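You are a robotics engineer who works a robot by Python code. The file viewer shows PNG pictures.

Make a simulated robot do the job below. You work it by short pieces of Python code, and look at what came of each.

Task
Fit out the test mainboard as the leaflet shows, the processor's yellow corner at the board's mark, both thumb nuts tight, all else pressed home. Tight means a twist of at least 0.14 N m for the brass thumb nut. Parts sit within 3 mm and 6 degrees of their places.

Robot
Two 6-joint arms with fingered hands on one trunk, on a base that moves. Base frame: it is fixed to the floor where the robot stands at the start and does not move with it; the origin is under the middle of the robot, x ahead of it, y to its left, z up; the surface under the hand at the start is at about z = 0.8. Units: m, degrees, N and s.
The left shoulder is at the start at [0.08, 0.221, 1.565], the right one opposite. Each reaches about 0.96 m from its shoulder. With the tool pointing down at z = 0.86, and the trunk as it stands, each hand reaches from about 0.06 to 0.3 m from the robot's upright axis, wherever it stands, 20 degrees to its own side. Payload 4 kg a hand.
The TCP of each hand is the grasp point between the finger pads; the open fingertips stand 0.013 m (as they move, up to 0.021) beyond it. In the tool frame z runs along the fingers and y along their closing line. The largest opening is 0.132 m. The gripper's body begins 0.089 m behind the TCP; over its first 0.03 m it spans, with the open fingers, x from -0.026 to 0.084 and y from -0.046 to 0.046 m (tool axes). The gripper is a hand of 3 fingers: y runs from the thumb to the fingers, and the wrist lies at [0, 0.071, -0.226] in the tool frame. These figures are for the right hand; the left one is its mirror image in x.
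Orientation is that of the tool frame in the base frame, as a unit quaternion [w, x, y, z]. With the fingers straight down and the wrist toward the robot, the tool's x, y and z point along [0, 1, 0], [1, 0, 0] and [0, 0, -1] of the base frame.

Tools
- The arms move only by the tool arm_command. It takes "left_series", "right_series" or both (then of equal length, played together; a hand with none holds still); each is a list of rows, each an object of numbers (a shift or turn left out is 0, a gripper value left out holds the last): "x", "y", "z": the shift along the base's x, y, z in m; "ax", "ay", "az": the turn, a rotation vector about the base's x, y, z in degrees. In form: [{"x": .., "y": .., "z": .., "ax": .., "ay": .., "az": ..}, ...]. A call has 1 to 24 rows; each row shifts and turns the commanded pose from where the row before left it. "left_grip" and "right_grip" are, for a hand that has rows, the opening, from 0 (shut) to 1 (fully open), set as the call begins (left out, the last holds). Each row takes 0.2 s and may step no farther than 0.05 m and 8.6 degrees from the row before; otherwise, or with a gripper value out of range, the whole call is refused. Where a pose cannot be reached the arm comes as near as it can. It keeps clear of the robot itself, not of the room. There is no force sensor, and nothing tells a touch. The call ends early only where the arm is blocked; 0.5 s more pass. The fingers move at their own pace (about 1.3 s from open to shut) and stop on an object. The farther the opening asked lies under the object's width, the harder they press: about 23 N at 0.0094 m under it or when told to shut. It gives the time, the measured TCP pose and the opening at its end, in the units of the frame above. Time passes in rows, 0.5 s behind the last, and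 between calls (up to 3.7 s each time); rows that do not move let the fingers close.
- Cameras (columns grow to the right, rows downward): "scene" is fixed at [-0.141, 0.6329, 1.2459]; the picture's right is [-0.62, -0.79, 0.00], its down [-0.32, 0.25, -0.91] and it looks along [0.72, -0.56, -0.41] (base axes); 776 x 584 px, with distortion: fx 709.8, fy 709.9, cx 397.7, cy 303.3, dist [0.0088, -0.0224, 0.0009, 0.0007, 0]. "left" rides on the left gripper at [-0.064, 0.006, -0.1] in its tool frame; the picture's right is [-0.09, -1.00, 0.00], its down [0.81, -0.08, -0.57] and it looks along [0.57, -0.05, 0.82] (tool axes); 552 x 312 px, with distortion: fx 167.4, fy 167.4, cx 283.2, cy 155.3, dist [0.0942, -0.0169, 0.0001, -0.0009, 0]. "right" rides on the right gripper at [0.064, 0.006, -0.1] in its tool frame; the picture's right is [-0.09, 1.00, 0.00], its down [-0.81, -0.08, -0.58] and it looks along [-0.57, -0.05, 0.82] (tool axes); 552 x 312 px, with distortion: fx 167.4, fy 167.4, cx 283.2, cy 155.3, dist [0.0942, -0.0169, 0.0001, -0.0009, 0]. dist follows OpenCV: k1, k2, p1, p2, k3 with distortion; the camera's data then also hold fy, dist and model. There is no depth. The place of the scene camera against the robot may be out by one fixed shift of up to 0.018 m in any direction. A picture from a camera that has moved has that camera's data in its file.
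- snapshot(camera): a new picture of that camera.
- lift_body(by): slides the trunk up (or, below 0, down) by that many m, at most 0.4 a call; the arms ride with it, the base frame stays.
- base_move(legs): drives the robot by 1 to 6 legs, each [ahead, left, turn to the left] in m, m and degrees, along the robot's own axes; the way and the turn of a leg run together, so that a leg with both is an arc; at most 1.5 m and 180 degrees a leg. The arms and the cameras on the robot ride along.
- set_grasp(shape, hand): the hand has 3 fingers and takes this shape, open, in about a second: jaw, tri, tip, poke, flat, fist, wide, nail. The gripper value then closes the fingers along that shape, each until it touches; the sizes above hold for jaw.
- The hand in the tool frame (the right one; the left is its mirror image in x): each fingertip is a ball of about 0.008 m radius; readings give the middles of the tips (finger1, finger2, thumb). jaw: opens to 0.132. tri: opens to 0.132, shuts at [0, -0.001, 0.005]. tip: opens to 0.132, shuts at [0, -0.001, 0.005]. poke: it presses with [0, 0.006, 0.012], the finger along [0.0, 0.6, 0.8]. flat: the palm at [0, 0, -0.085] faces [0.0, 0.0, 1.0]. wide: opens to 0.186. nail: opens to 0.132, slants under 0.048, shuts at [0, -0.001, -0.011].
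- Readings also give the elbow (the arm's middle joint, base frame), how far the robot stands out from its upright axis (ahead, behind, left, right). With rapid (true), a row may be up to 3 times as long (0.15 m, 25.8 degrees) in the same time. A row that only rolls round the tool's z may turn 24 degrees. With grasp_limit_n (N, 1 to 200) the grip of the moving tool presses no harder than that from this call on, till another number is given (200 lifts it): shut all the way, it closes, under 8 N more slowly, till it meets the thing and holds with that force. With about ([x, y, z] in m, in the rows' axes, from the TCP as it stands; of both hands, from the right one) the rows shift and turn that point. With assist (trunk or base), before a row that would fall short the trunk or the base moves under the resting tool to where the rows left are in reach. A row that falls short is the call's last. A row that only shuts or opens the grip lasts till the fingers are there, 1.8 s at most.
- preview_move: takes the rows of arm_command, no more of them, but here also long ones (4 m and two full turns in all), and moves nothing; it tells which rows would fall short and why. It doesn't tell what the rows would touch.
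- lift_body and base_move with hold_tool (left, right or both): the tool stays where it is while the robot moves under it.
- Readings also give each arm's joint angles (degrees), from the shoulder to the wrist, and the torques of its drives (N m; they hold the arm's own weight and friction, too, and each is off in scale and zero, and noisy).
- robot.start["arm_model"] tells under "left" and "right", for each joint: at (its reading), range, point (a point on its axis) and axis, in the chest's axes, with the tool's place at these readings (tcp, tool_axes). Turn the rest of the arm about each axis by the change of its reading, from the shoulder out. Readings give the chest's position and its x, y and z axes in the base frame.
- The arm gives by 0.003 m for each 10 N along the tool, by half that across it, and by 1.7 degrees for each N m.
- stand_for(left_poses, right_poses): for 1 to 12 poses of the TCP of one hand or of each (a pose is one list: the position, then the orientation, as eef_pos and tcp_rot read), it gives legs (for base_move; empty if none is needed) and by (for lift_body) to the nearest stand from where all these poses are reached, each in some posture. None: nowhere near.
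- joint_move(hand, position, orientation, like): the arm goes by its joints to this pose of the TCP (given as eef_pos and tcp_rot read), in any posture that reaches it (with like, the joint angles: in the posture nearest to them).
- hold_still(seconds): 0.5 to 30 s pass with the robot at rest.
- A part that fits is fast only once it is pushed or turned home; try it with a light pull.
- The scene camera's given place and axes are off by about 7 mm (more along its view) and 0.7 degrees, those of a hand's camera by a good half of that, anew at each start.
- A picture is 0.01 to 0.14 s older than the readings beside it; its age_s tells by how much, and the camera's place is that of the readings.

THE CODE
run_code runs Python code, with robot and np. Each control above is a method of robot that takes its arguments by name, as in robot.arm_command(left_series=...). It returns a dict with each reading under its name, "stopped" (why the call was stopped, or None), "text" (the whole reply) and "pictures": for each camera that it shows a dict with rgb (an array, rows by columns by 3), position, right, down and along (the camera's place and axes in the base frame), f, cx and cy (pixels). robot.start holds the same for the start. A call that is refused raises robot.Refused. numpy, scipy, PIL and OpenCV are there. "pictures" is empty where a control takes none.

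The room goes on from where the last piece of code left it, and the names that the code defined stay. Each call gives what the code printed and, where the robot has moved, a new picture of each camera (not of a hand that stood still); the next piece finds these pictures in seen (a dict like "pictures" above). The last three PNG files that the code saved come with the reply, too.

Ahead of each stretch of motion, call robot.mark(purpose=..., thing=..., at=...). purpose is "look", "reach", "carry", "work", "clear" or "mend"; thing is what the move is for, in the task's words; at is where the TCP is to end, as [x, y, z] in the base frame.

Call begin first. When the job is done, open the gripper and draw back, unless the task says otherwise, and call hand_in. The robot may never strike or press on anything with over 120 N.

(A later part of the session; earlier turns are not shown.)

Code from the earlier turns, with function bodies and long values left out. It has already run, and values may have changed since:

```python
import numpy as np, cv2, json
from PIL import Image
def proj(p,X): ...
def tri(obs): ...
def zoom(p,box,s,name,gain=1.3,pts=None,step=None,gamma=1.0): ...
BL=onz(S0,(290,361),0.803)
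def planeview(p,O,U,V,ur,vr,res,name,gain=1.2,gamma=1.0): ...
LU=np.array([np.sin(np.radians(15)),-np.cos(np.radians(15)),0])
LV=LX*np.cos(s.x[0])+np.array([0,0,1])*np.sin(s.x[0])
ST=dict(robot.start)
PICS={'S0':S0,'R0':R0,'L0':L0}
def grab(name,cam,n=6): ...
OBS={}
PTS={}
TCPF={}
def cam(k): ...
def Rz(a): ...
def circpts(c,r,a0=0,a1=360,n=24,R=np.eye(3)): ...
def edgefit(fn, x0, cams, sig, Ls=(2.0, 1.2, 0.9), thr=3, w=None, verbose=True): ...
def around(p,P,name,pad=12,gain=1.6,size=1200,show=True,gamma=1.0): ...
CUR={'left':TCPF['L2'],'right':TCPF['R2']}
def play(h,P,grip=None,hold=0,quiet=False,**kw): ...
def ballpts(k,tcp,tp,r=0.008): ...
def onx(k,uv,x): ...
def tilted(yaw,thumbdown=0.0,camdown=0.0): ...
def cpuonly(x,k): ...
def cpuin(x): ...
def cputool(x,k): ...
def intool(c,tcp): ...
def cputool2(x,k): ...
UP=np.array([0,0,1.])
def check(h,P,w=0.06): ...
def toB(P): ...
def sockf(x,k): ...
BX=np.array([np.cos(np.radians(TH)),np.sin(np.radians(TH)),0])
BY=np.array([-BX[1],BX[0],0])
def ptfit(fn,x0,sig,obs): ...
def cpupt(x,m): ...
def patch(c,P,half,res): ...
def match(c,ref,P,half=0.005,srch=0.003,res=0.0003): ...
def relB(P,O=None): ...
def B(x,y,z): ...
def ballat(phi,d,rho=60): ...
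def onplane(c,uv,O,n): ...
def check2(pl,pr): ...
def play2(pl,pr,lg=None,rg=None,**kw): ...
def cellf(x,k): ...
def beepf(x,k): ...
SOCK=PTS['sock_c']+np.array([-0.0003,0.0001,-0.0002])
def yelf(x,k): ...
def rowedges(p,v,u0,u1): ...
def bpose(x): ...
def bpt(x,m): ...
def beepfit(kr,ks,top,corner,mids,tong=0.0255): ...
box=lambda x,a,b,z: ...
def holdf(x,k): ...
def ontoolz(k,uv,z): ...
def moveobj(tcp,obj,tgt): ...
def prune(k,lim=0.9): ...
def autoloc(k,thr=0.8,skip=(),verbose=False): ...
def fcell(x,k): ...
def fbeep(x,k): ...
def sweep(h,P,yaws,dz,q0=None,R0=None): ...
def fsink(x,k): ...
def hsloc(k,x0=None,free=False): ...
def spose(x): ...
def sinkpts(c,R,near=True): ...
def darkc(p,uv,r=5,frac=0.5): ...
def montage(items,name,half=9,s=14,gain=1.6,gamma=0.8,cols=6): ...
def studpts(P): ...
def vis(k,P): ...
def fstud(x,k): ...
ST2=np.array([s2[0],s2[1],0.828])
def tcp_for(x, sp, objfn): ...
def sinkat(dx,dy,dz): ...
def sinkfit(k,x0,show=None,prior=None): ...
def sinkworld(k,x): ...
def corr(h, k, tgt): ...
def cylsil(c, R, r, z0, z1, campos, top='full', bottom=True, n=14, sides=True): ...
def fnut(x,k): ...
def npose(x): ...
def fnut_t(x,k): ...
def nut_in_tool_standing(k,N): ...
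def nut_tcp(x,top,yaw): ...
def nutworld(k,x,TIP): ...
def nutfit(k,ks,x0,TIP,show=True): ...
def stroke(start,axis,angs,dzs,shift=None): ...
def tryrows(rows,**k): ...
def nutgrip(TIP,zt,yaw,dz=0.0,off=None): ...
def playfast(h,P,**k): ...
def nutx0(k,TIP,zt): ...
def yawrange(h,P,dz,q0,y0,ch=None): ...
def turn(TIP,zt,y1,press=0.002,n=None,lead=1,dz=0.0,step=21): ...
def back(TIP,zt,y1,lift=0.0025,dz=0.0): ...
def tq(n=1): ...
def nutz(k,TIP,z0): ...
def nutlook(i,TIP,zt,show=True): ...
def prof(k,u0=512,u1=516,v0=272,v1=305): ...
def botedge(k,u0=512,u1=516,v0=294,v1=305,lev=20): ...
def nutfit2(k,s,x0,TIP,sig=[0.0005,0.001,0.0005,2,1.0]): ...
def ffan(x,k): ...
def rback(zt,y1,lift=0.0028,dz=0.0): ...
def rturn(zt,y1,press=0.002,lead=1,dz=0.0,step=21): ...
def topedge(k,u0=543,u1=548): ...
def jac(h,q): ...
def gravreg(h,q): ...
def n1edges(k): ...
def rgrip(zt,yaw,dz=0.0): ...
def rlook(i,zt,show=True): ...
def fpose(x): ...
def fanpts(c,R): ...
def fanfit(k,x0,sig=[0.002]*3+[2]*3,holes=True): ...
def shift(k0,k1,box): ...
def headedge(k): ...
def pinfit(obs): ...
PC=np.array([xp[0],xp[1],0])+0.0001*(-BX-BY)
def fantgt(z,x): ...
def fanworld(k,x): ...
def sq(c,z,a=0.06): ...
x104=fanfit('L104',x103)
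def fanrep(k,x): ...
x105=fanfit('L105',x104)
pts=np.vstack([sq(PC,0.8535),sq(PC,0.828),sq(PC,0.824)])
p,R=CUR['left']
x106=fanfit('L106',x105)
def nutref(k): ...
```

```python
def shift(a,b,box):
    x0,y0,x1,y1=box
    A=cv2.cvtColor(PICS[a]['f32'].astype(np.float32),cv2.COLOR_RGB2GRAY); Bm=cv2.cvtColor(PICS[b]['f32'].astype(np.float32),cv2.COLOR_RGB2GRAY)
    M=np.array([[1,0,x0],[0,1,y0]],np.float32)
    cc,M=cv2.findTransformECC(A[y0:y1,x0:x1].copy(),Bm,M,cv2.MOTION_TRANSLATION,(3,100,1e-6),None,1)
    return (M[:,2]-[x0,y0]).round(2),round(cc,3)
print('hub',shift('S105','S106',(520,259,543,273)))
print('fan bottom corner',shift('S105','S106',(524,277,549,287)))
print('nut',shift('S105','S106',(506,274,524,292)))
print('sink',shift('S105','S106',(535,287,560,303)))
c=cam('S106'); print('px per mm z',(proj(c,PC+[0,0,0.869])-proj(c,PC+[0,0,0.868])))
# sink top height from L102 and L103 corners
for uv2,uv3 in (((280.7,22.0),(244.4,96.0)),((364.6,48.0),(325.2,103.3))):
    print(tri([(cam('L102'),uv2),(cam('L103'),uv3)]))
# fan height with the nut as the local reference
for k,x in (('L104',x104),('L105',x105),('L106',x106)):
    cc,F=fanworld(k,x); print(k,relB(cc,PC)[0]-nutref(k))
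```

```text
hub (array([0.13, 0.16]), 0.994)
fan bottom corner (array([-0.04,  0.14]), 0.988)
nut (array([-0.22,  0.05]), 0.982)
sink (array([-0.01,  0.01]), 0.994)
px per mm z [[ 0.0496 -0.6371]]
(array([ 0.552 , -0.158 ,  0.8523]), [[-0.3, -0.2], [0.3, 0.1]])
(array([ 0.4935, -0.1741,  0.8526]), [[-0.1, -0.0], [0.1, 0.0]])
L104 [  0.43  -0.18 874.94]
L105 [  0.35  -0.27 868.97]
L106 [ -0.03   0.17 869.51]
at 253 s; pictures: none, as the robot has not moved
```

```python
p,R=CUR['left']
play('left',[(p,R),(p+0.006*UP,R),(p+0.011*UP,R),(p+0.013*UP,R)])
grab('L107','left'); x107=fanfit('L107',x106); autoloc('L107',thr=0.7,skip=('yel','hold_c','mark')); c,F=fanrep('L107',x107); print(nutref('L107'))
grab('S107','scene',n=10)
print('hub',shift('S106','S107',(520,259,543,273)),'corner',shift('S106','S107',(524,277,549,287)),'sink',shift('S106','S107',(535,287,560,303)))
```

```text
left t=254.3 p=[ 0.5152 -0.1356  0.8697] err(mm)=[-0.6 -0.9 -1.5] yaw=14.70 tilt=[0.61 0.98] w=0.0541 q=[-34.4, 39.8, 0.0, 42.5, 29.7, -108.1, 52.2] stop=None
   > left joints allow a turn about the tool's z of: [80.0, -120.0]
L107 fan in tool [-0.6  -1.02 -0.57] [ 0.8  -1.17 -0.47] res [ 0.05  0.04 -0.03 -0.04  0.01  0.03 -0.03 -0.02]
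L107 tcp [ 0.5158 -0.1363  0.8683] vs reading [ 0.5 -0.4 -0.8] yaw 14.71 [0.53 0.89] n 9 rms 0.42
fan top rel pins [[  0.17  -0.2  868.83]] bottom [[  0.16  -0.32 853.83]] yaw 15.18 lean [0.07 0.45] dq [-0.28  2.31  0.21  1.43  0.1  -0.6   0.13]
[-0.02 -0.25 -1.6 ]
hub (array([-0.05, -0.01]), 0.998) corner (array([-0.04, -0.03]), 0.997) sink (array([0.01, 0.01]), 0.995)
at 254 s; pictures: scene
```

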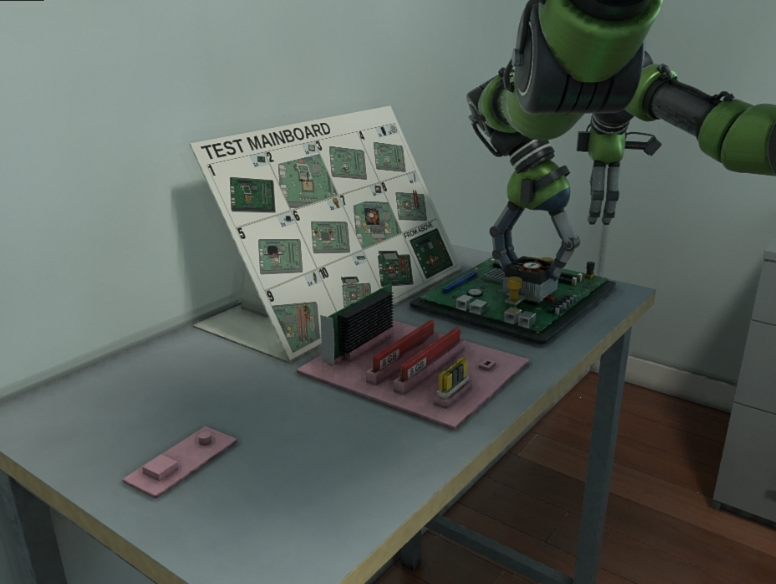

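```python
MX=Rz(17.8)[:,0]; MY=Rz(17.8)[:,1]
box=np.array([[0.40,0.0,0.80],[0.60,0.05,0.80],[0.56,0.22,0.87],[0.35,0.17,0.80],[0.6,0.05,0.87]])
for k in PICS:
    if PICS[k]['hand']=='scene': continue
    c=cam(k); P=np.array([0.49,0.1,0.825]); uv=proj(c,P)[0]; d=P-c['position']
    if d@c['along']>0 and 0<uv[0]<552 and 0<uv[1]<312 and np.linalg.norm(d)<0.3: print(k,c['position'].round(3),uv.round(0),'dist %.3f'%np.linalg.norm(d),'off-plane %.3f'%(-d@MX), k in TCPF)
around(cam('S100'),box,'a.png',pad=5,gain=1.5,size=1500,show=False,gamma=0.85)
```

```text
L21 [ 0.563 -0.127  0.929] [197. 131.] dist 0.260 off-plane 0.000 True
L22 [ 0.563 -0.126  0.925] [327. 168.] dist 0.258 off-plane 0.000 True
R24 [0.362 0.019 0.982] [283. 183.] dist 0.218 off-plane -0.147 True
R25 [0.363 0.01  0.925] [286. 225.] dist 0.185 off-plane -0.149 True
R26 [0.364 0.01  0.925] [287. 224.] dist 0.184 off-plane -0.148 False
R27 [0.366 0.012 0.947] [285. 204.] dist 0.195 off-plane -0.145 False
L28 [ 0.641 -0.061  0.962] [ 49. 142.] dist 0.260 off-plane 0.094 True
L35 [ 0.639 -0.047  0.93 ] [ 25. 168.] dist 0.234 off-plane 0.097 True
L36 [ 0.643 -0.066  0.923] [ 58. 150.] dist 0.246 off-plane 0.095 True
L37 [ 0.643 -0.067  0.921] [ 51. 152.] dist 0.246 off-plane 0.095 True
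L46 [0.46  0.337 0.969] [449. 189.] dist 0.279 off-plane 0.044 False
L47 [0.465 0.336 0.934] [483. 223.] dist 0.261 off-plane 0.048 False
L48 [0.464 0.334 0.934] [483. 222.] dist 0.259 off-plane 0.047 False
L49 [0.463 0.333 0.931] [487. 223.] dist 0.257 off-plane 0.046 False
L50 [0.464 0.333 0.931] [487. 224.] dist 0.257 off-plane 0.046 False
L54 [ 0.531 -0.148  0.966] [220. 233.] dist 0.288 off-plane -0.037 True
L56 [ 0.534 -0.15   0.967] [224. 233.] dist 0.291 off-plane -0.035 True
L58 [ 0.5   -0.157  0.967] [284. 238.] dist 0.294 off-plane -0.069 True
L61 [ 0.493 -0.156  0.966] [297. 238.] dist 0.292 off-plane -0.075 True
L62 [ 0.436 -0.067  0.966] [550.  44.] dist 0.225 off-plane -0.102 True
L65 [ 0.529 -0.151  0.965] [233. 235.] dist 0.290 off-plane -0.040 True
L66 [ 0.436 -0.068  0.966] [548.  44.] dist 0.226 off-plane -0.103 True
L69 [ 0.494 -0.156  0.965] [298. 239.] dist 0.292 off-plane -0.075 True
L70 [ 0.436 -0.068  0.966] [552.  45.] dist 0.226 off-plane -0.103 True
R95 [ 0.501 -0.15   0.96 ] [292. 241.] dist 0.285 off-plane -0.066 True
R96 [ 0.461 -0.041  0.959] [259. 185.] dist 0.196 off-plane -0.071 True
at 254 s; pictures: a.png
```

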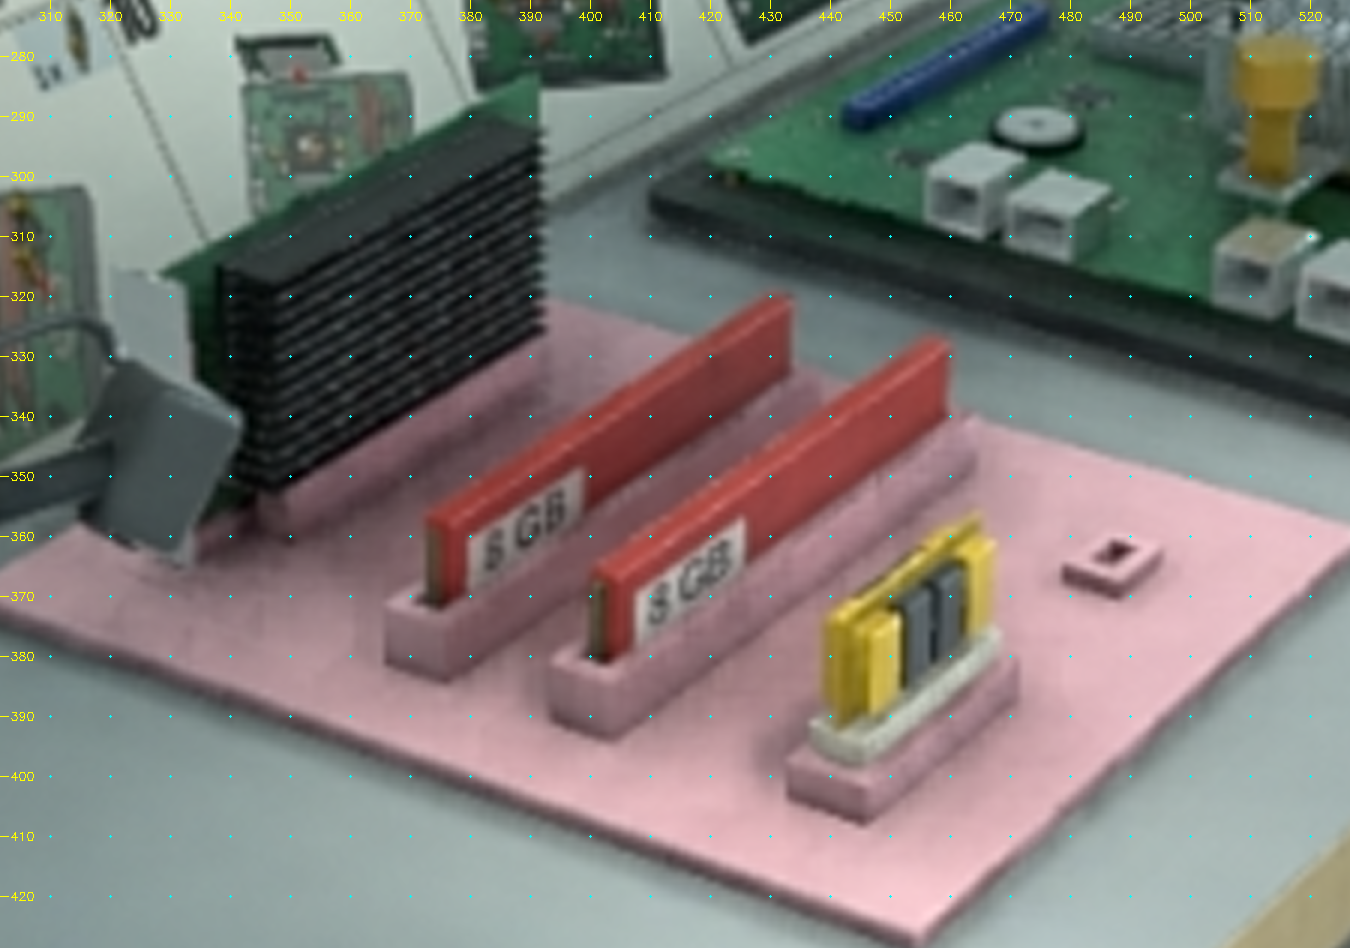

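```python
box2=np.array([[0.38,0.0,0.80],[0.56,0.03,0.80],[0.52,0.2,0.84],[0.36,0.15,0.80],[0.56,0.03,0.84]])
around(cam('R25'),box2,'a.png',pad=5,gain=1.5,size=1500,show=False,gamma=0.85)
around(cam('R96'),box2,'b.png',pad=5,gain=1.5,size=1500,show=False,gamma=0.85)
for k in PICS:
    if PICS[k]['hand']=='scene': continue
    c=cam(k); P=B(40,-110,3); uv=proj(c,P)[0]; d=P-c['position']
    if d@c['along']>0 and 0<uv[0]<552 and 0<uv[1]<312 and np.linalg.norm(d)<0.2: print(k,relB(c['position']),uv.round(0),'dist %.3f'%np.linalg.norm(d), k in TCPF)
```

```text
Traceback (most recent call last):
  File "code182", line 4, in <module>
    around(cam('R96'),box2,'b.png',pad=5,gain=1.5,size=1500,show=False,gamma=0.85)
    ~~~~~~^^^^^^^^^^^^^^^^^^^^^^^^^^^^^^^^^^^^^^^^^^^^^^^^^^^^^^^^^^^^^^^^^^^^^^^^
  File "code17", line 34, in around
    s=min(16,max(2,int(size/max(x1-x0,y1-y0)))); zoom(p,(x0,y0,x1,y1),s,name,gain,uv if show else None,gamma=gamma)
                                                 ~~~~^^^^^^^^^^^^^^^^^^^^^^^^^^^^^^^^^^^^^^^^^^^^^^^^^^^^^^^^^^^^^^
  File "code3", line 34, in zoom
    c=cv2.warpAffine(im,M,(int((x1-x0)*s),int((y1-y0)*s)),flags=cv2.INTER_CUBIC)
cv2.error: OpenCV(4.12.0) /io/opencv/modules/core/src/alloc.cpp:73: error: (-4:Insufficient memory) Failed to allocate 10391239188480 bytes in function 'OutOfMemoryError'
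at 254 s; pictures: a.png
```

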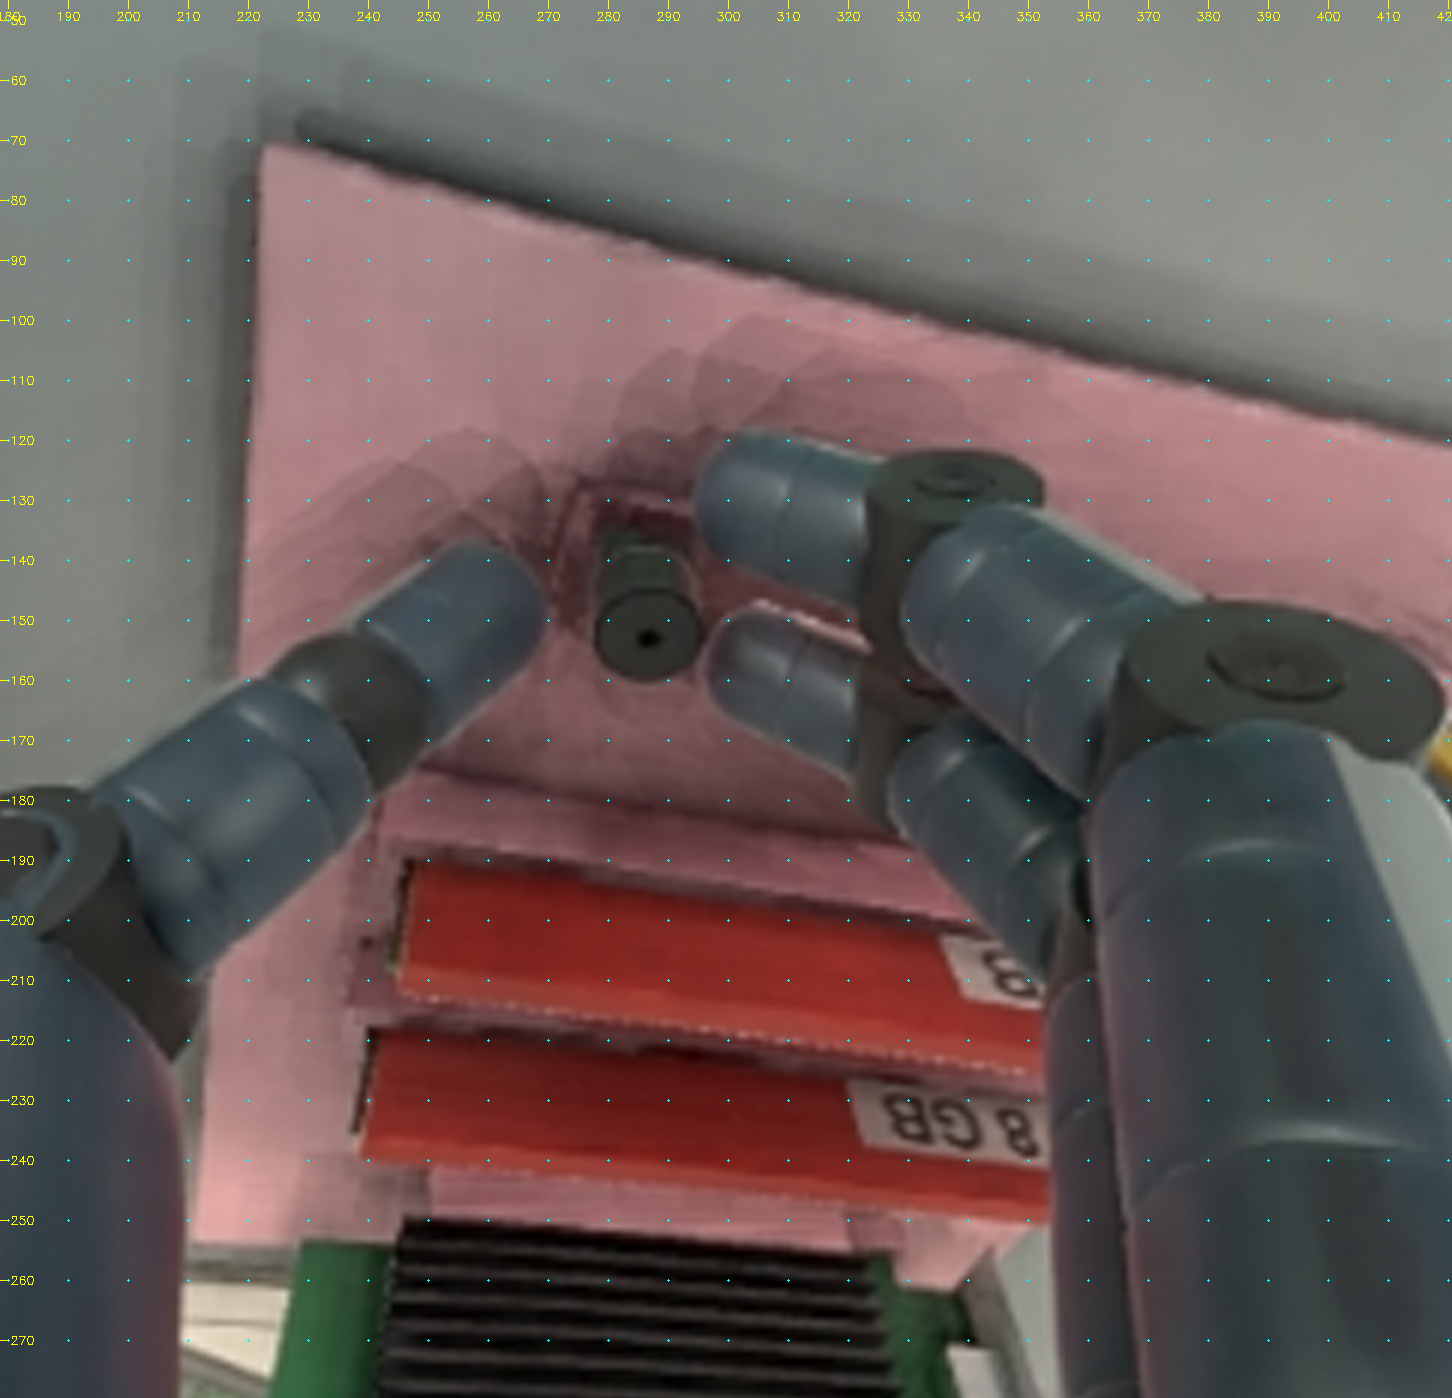

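```python
for k in PICS:
    if PICS[k]['hand']=='scene': continue
    c=cam(k); P=B(40,-110,3); uv=proj(c,P)[0]; d=P-c['position']
    if d@c['along']>0.5*np.linalg.norm(d) and 0<uv[0]<552 and 0<uv[1]<312 and np.linalg.norm(d)<0.2: print(k,relB(c['position']),uv.round(0),'dist %.3f'%np.linalg.norm(d), k in TCPF)
zoom(R96,(100,60,420,312),5,'b.png',gain=1.5,gamma=0.85)
zoom(R24,(180,100,420,280),6,'a.png',gain=1.5,gamma=0.85)
```

```text
L15 [[ 70.1    9.72 109.9 ]] [469. 108.] dist 0.163 True
L16 [[ 69.86   8.03 108.01]] [470. 109.] dist 0.161 True
L17 [[ 69.45   8.11 103.48]] [477. 110.] dist 0.158 True
L18 [[ 69.46   7.92 103.02]] [476. 110.] dist 0.157 True
L21 [[ 48.61  -2.15 109.45]] [483.  66.] dist 0.152 True
L22 [[ 48.58  -1.37 105.16]] [493.  67.] dist 0.149 True
R29 [[ -97.73 -160.76  124.98]] [286. 200.] dist 0.191 True
R30 [[ -98.06 -161.33  119.43]] [288. 204.] dist 0.188 True
R31 [[ -98.06 -161.32  119.43]] [288. 204.] dist 0.188 True
R32 [[ -97.66 -160.95  117.09]] [288. 205.] dist 0.186 True
R33 [[ -97.66 -160.95  117.09]] [288. 205.] dist 0.186 True
R35 [[-105.83 -131.64  137.25]] [269. 193.] dist 0.199 True
R36 [[-106.48 -132.87  131.61]] [272. 196.] dist 0.196 True
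R37 [[-107.28 -131.6   132.37]] [271. 195.] dist 0.197 True
L77 [[  5.93  14.86 153.89]] [316. 173.] dist 0.199 True
L78 [[  6.27  15.17 146.99]] [316. 177.] dist 0.194 True
L79 [[ 28.76   7.22 147.58]] [336. 164.] dist 0.186 True
R81 [[ -26.88 -106.51  167.7 ]] [213.  73.] dist 0.178 True
R82 [[ -26.56 -109.87  145.79]] [206.  79.] dist 0.158 True
R83 [[  -5.25 -115.96  141.3 ]] [218.  53.] dist 0.146 True
R84 [[ -23.97 -109.94  143.86]] [205.  78.] dist 0.155 True
R85 [[ -10.57 -115.28  141.25]] [213.  57.] dist 0.147 True
R86 [[ -24.77 -110.49  142.13]] [204.  79.] dist 0.153 True
R87 [[ -10.31 -114.54  139.62]] [212.  55.] dist 0.146 True
R88 [[ -23.87 -109.85  142.22]] [204.  79.] dist 0.153 True
R89 [[ -10.5  -114.48  140.23]] [212.  57.] dist 0.146 True
R90 [[ -24.44 -109.58  142.4 ]] [203.  79.] dist 0.154 True
R91 [[-14.55  10.65 139.35]] [307. 179.] dist 0.190 True
R92 [[  -8.13 -118.18  140.93]] [219.  60.] dist 0.146 True
R93 [[ -24.1  -109.94  142.48]] [204.  78.] dist 0.154 True
at 254 s; pictures: b.png, a.png
```

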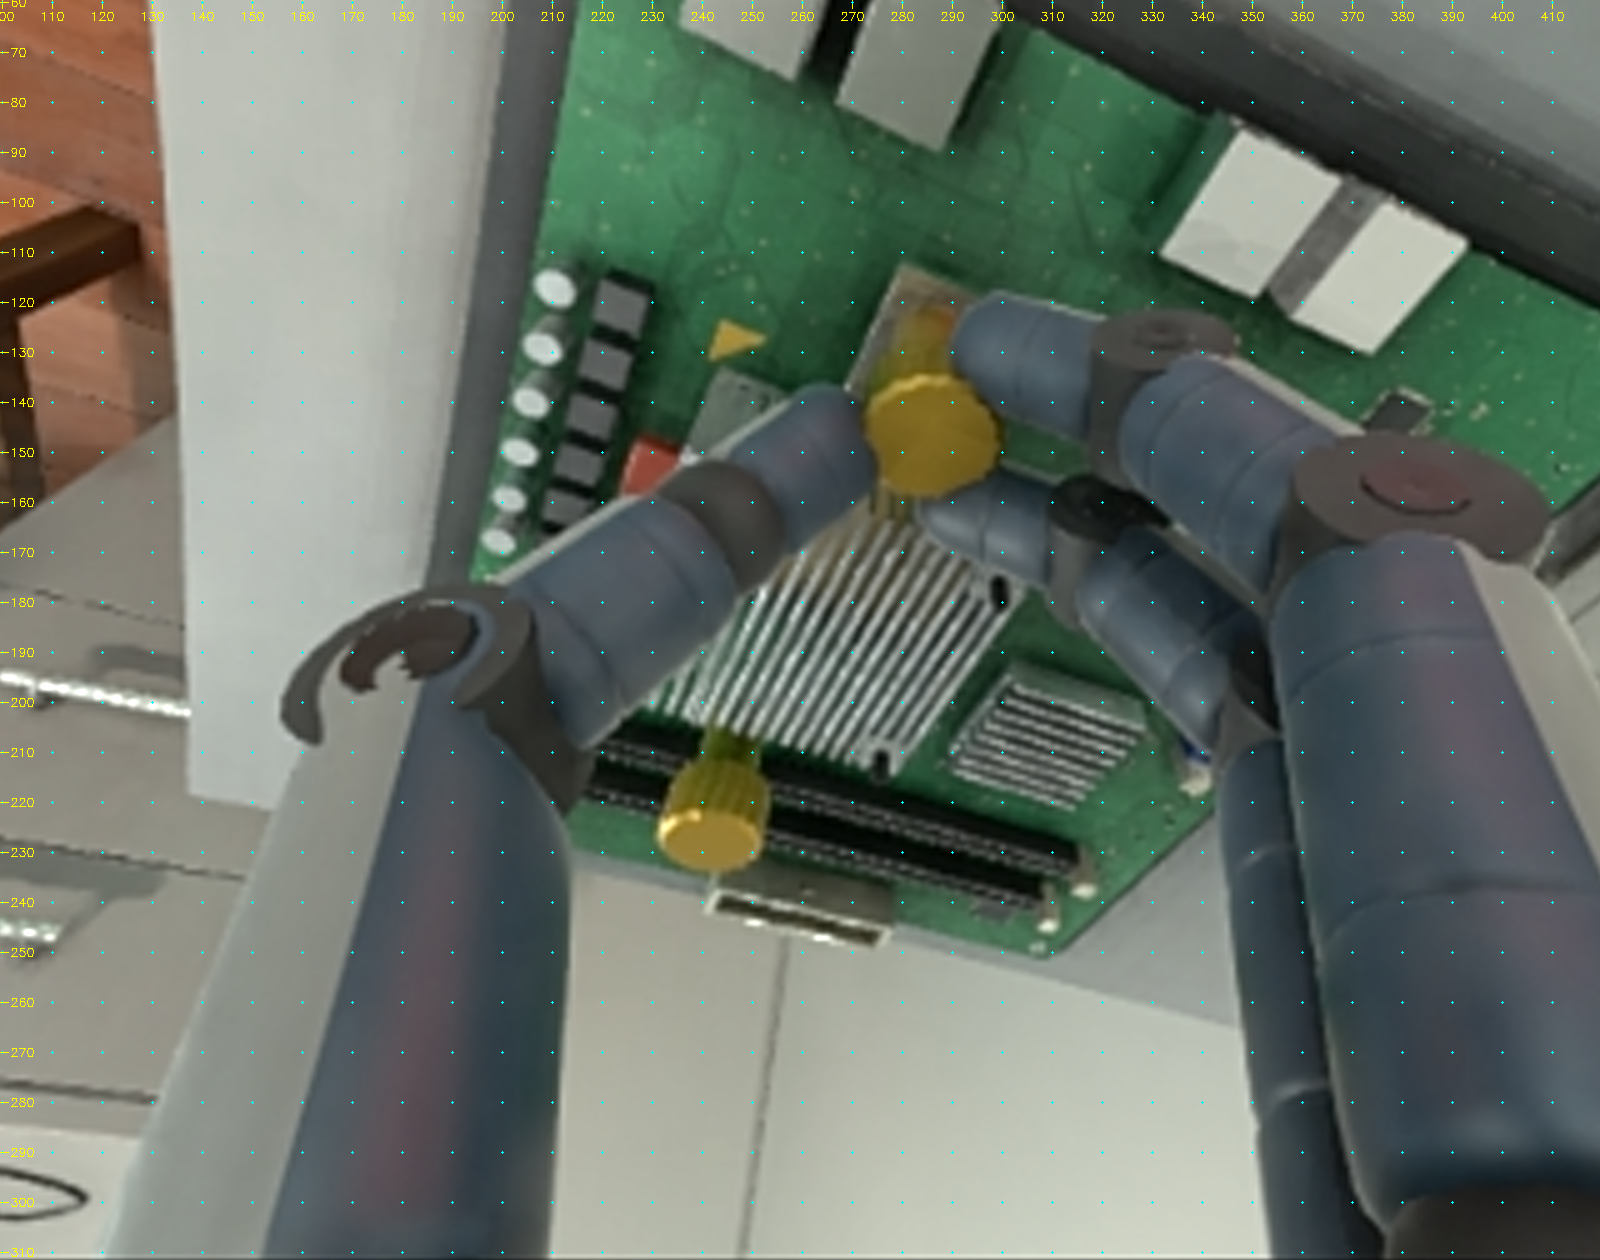

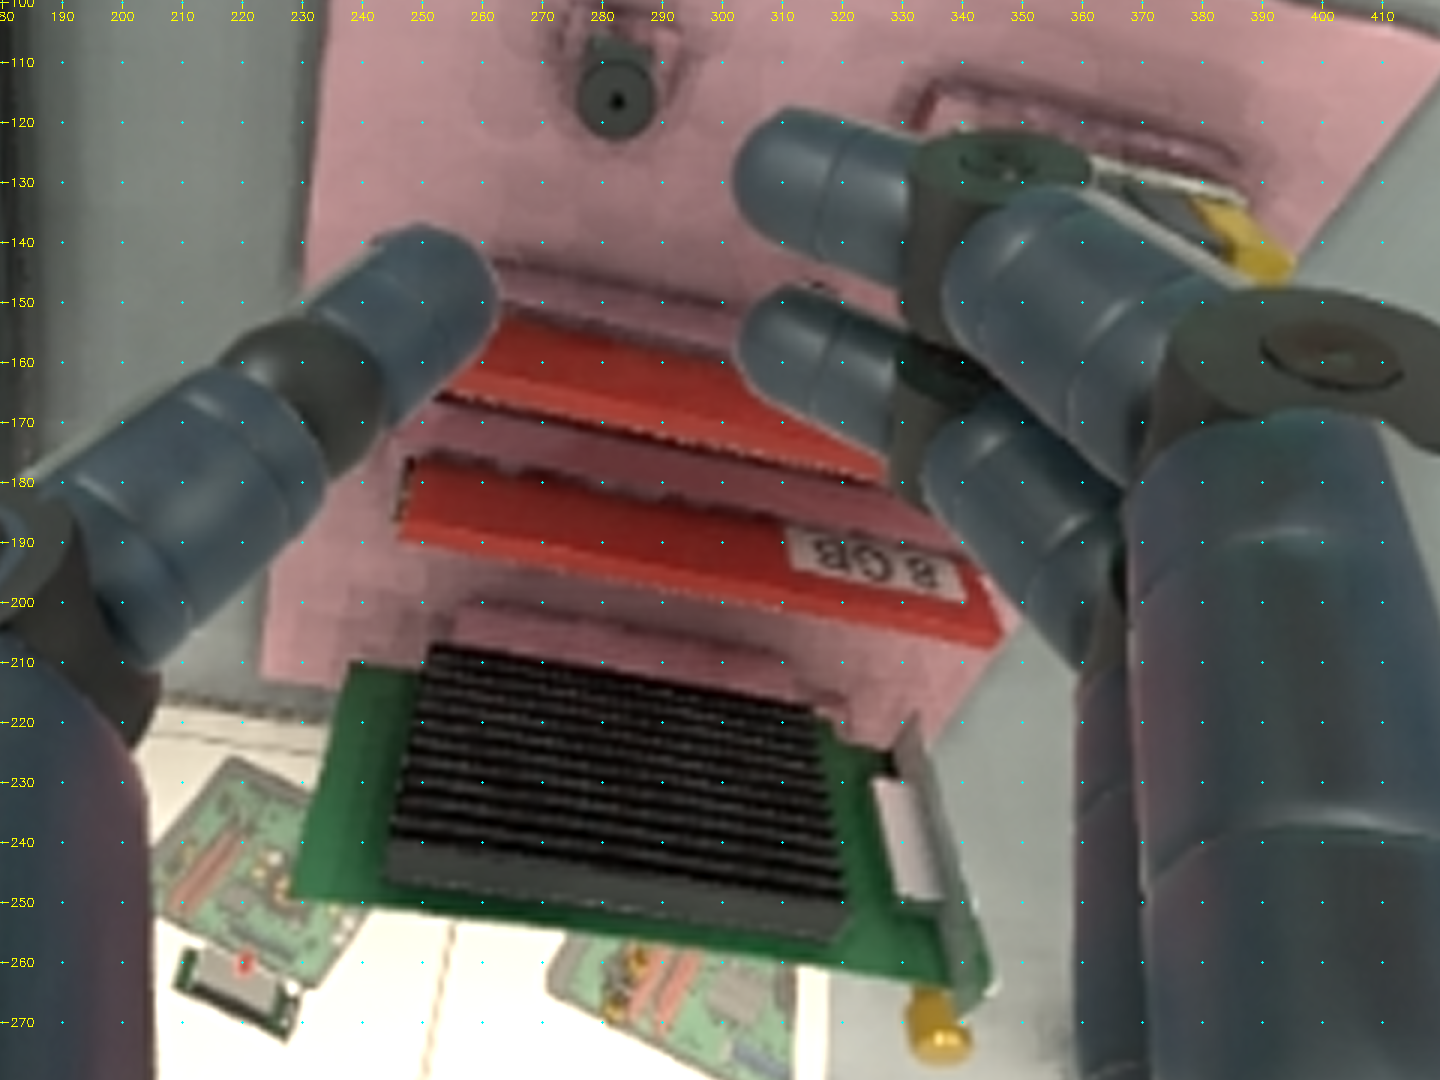

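```python
def boardview(k,xr,yr,z,res=0.12,gain=1.6,gamma=0.7,grid=10,name=None,marks=None):
    # picture: right = +BX (far), up = +BY (left); mm rel. SOCK, z absolute
    O=np.array([SOCK[0],SOCK[1],z]); o=planeview(cam(k),O,BX,BY,np.array(xr)*1e-3,np.array(yr)*1e-3,res*1e-3,None,gain,gamma)
    for x in np.arange(np.ceil(xr[0]/grid)*grid,xr[1],grid):
        X=int(round((x-xr[0])/res)); cv2.putText(o,'%d'%x,(X-10,12),0,0.4,(255,255,0),1)
        for y in np.arange(np.ceil(yr[0]/grid)*grid,yr[1],grid): cv2.circle(o,(X,int(round((yr[1]-y)/res))),1,(0,255,255),-1)
    for y in np.arange(np.ceil(yr[0]/grid)*grid,yr[1],grid): cv2.putText(o,'%d'%y,(2,int(round((yr[1]-y)/res))+4),0,0.4,(255,255,0),1)
    cv2.putText(o,k,(40,30),0,0.6,(255,255,255),1)
    if marks is not None:
        for x,y in marks: cv2.drawMarker(o,(int(round((x-xr[0])/res)),int(round((yr[1]-y)/res))),(255,0,255),cv2.MARKER_CROSS,9,1)
    if name: Image.fromarray(o).save(name)
    return o
Image.fromarray(np.vstack([boardview(k,(-45,125),(-150,-75),0.8235) for k in ('R83','R93')])).save('a.png')
Image.fromarray(np.vstack([boardview(k,(-45,125),(-150,-75),0.8235) for k in ('R91','R32')])).save('b.png')
```

```text
at 254 s; pictures: a.png, b.png
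```

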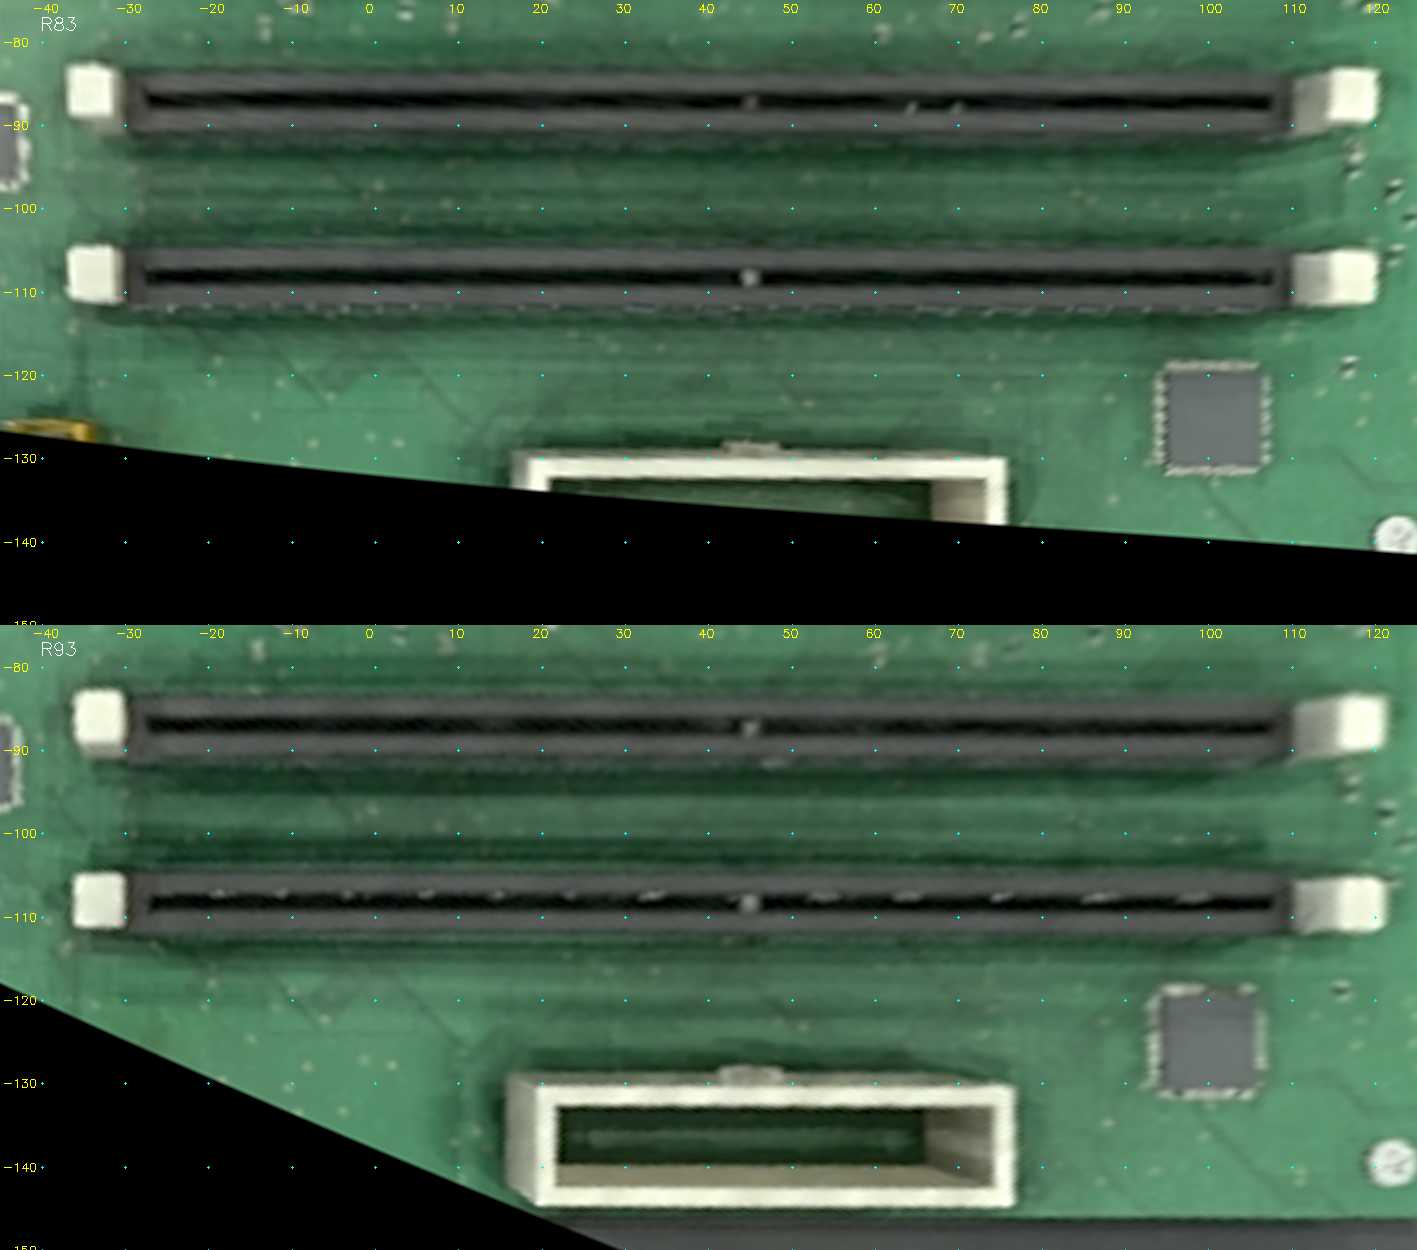

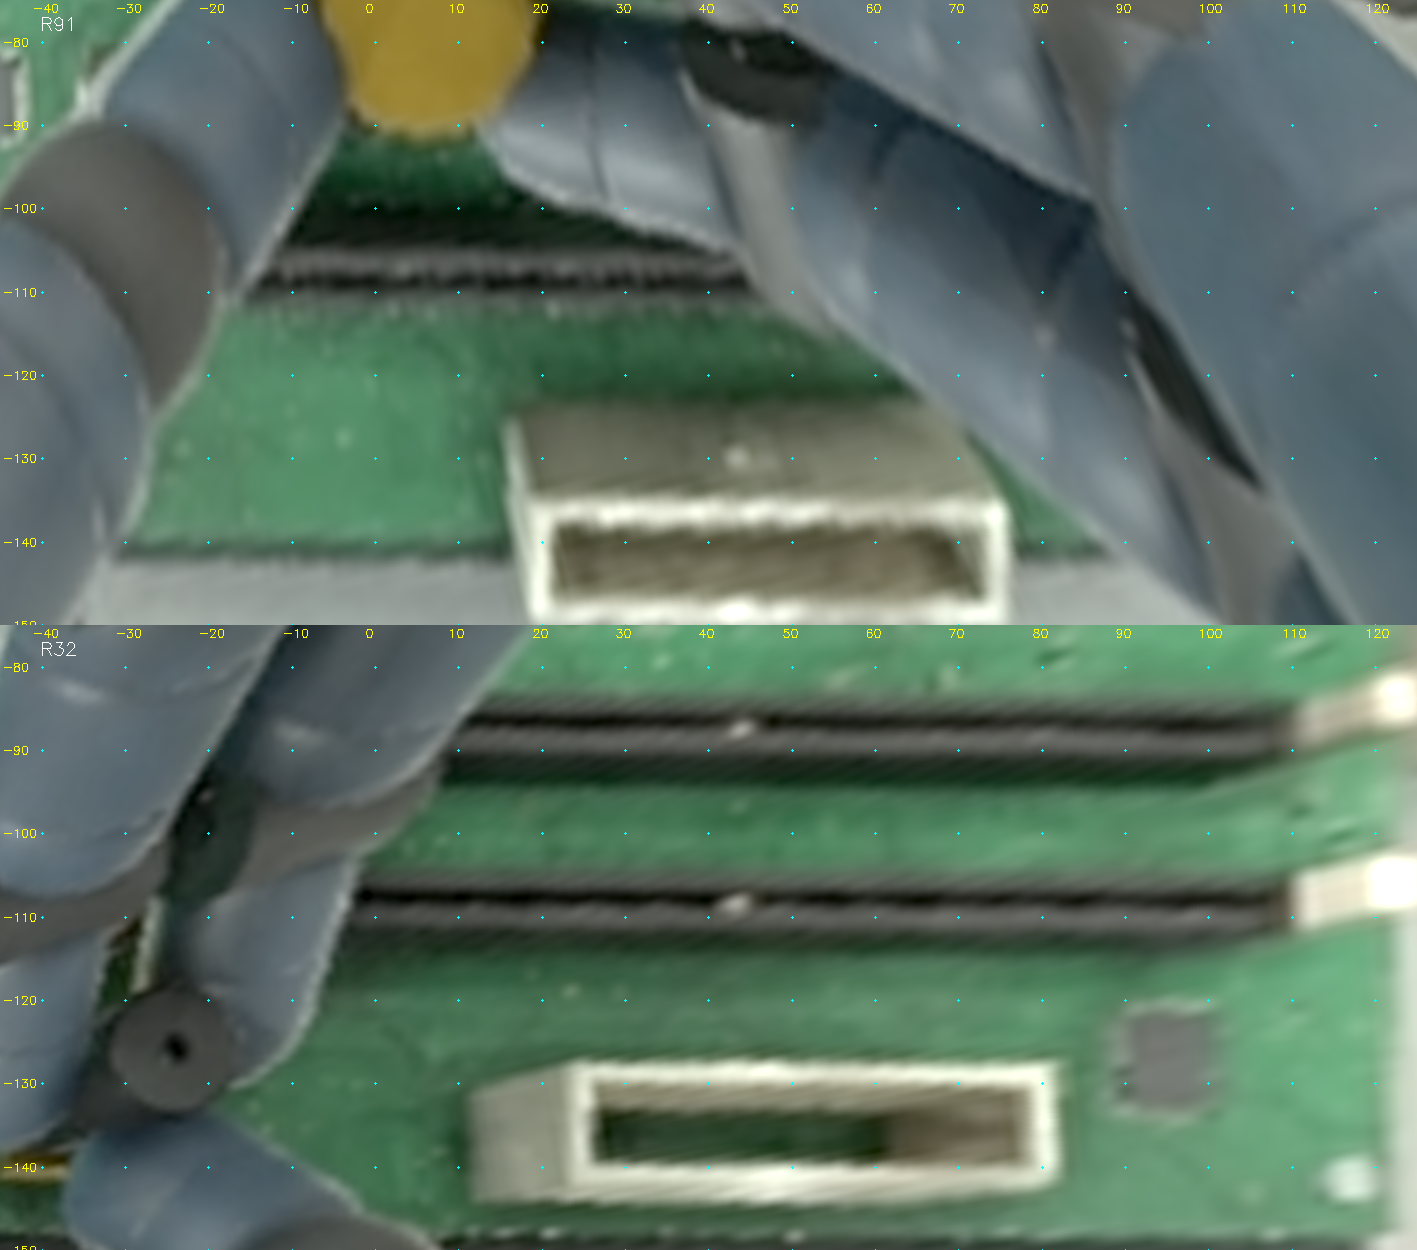

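```python
planeview(cam('S101'),BL,LU,LV,(0,0.425),(0,0.305),0.0003,'a.png',gain=1.3)
def leafviews(u,v,n=6):
    P=BL+u*LU+v*LV; out=[]
    for k in PICS:
        c=cam(k); d=P-c['position']
        if d@c['along']<0.45*np.linalg.norm(d): continue
        uv=proj(c,P)[0]; H,Wd=c['rgb'].shape[:2]
        if not(15<uv[0]<Wd-15 and 15<uv[1]<H-15): continue
        J=np.array([proj(c,P+0.001*LU)[0]-uv,proj(c,P+0.001*LV)[0]-uv]); s=np.linalg.svd(J)[1]
        out.append((round(float(s[1]),2),round(float(s[0]),2),k))
    return sorted(out)[::-1][:n]
for nm,(u,v) in dict(p8=(0.365,0.14),p9=(0.06,0.05),p10=(0.16,0.05),p11=(0.265,0.05),p12=(0.365,0.05)).items(): print(nm,leafviews(u,v,14))
```

```text
p8 [(0.44, 0.65, 'R14'), (0.44, 0.64, 'R2'), (0.38, 0.61, 'S98'), (0.38, 0.61, 'S96'), (0.38, 0.61, 'S95'), (0.38, 0.61, 'S94'), (0.38, 0.61, 'S93'), (0.38, 0.61, 'S92'), (0.38, 0.61, 'S91'), (0.38, 0.61, 'S90'), (0.38, 0.61, 'S9'), (0.38, 0.61, 'S8b'), (0.38, 0.61, 'S89'), (0.38, 0.61, 'S88')]
p9 [(0.64, 0.89, 'R27'), (0.58, 0.75, 'S98'), (0.58, 0.75, 'S96'), (0.58, 0.75, 'S95'), (0.58, 0.75, 'S94'), (0.58, 0.75, 'S93'), (0.58, 0.75, 'S92'), (0.58, 0.75, 'S91'), (0.58, 0.75, 'S90'), (0.58, 0.75, 'S9'), (0.58, 0.75, 'S8b'), (0.58, 0.75, 'S89'), (0.58, 0.75, 'S88'), (0.58, 0.75, 'S87')]
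p10 [(0.92, 1.51, 'L70'), (0.91, 1.49, 'L62'), (0.91, 1.47, 'L66'), (0.74, 1.75, 'L56'), (0.74, 1.75, 'L54'), (0.73, 1.02, 'R27'), (0.71, 1.64, 'L65'), (0.64, 0.82, 'R24'), (0.59, 1.1, 'R95'), (0.57, 1.08, 'L58'), (0.56, 1.02, 'L69'), (0.56, 1.01, 'L61'), (0.55, 1.03, 'L102'), (0.54, 1.49, 'L45')]
p11 [(1.17, 2.06, 'R96'), (0.98, 2.2, 'L45'), (0.98, 2.18, 'L44'), (0.98, 1.66, 'R95'), (0.95, 1.62, 'L58'), (0.93, 1.94, 'L43'), (0.93, 1.5, 'L102'), (0.93, 1.49, 'L101'), (0.9, 1.84, 'L42'), (0.9, 1.48, 'L69'), (0.9, 1.47, 'L61'), (0.86, 1.67, 'L106'), (0.85, 1.65, 'L107'), (0.85, 1.63, 'L105')]
p12 [(1.06, 1.93, 'R83'), (1.01, 1.79, 'R89'), (1.01, 1.79, 'R87'), (1.0, 1.75, 'R85'), (0.99, 1.71, 'R92'), (0.88, 1.4, 'R90'), (0.88, 1.4, 'R88'), (0.87, 1.38, 'R93'), (0.87, 1.38, 'R86'), (0.87, 1.37, 'R84'), (0.84, 1.5, 'L71'), (0.84, 1.28, 'R82'), (0.78, 1.1, 'R81'), (0.75, 1.21, 'R96')]
at 254 s; pictures: a.png
```

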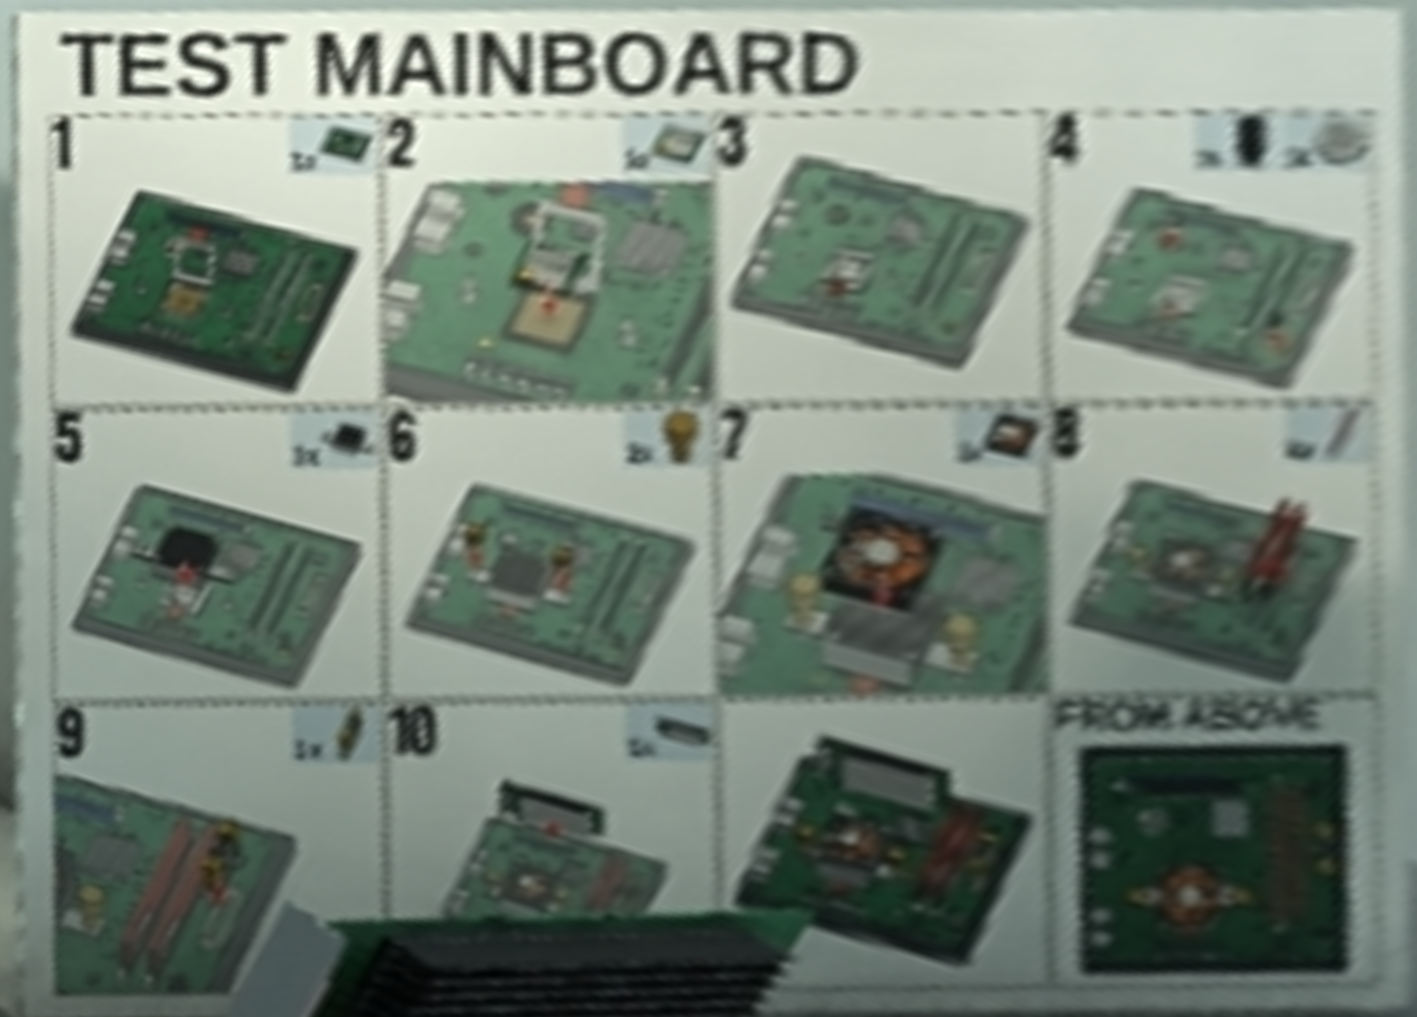

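```python
def lv(k,ur,vr,res=0.00015,gain=1.5,gamma=0.75):
    o=planeview(cam(k),BL,LU,LV,ur,vr,res,None,gain,gamma); cv2.putText(o,k,(5,20),0,0.6,(255,0,0),2); return o
Image.fromarray(np.vstack([np.hstack([lv(k,(0.21,0.32),(0.0,0.1)) for k in ks]) for ks in (('R96','L45'),('L102','L107'))])).save('a.png')
Image.fromarray(np.vstack([np.hstack([lv(k,(0.31,0.42),(0.0,0.1)) for k in ks]) for ks in (('R83','R89'),('L71','L107'))])).save('b.png')
Image.fromarray(np.vstack([np.hstack([lv(k,(0.01,0.12),(0.0,0.1)) for k in ks]) for ks in (('R27','R24'),('S101','L102'))])).save('c.png')
```

```text
at 254 s; pictures: a.png, b.png, c.png
```

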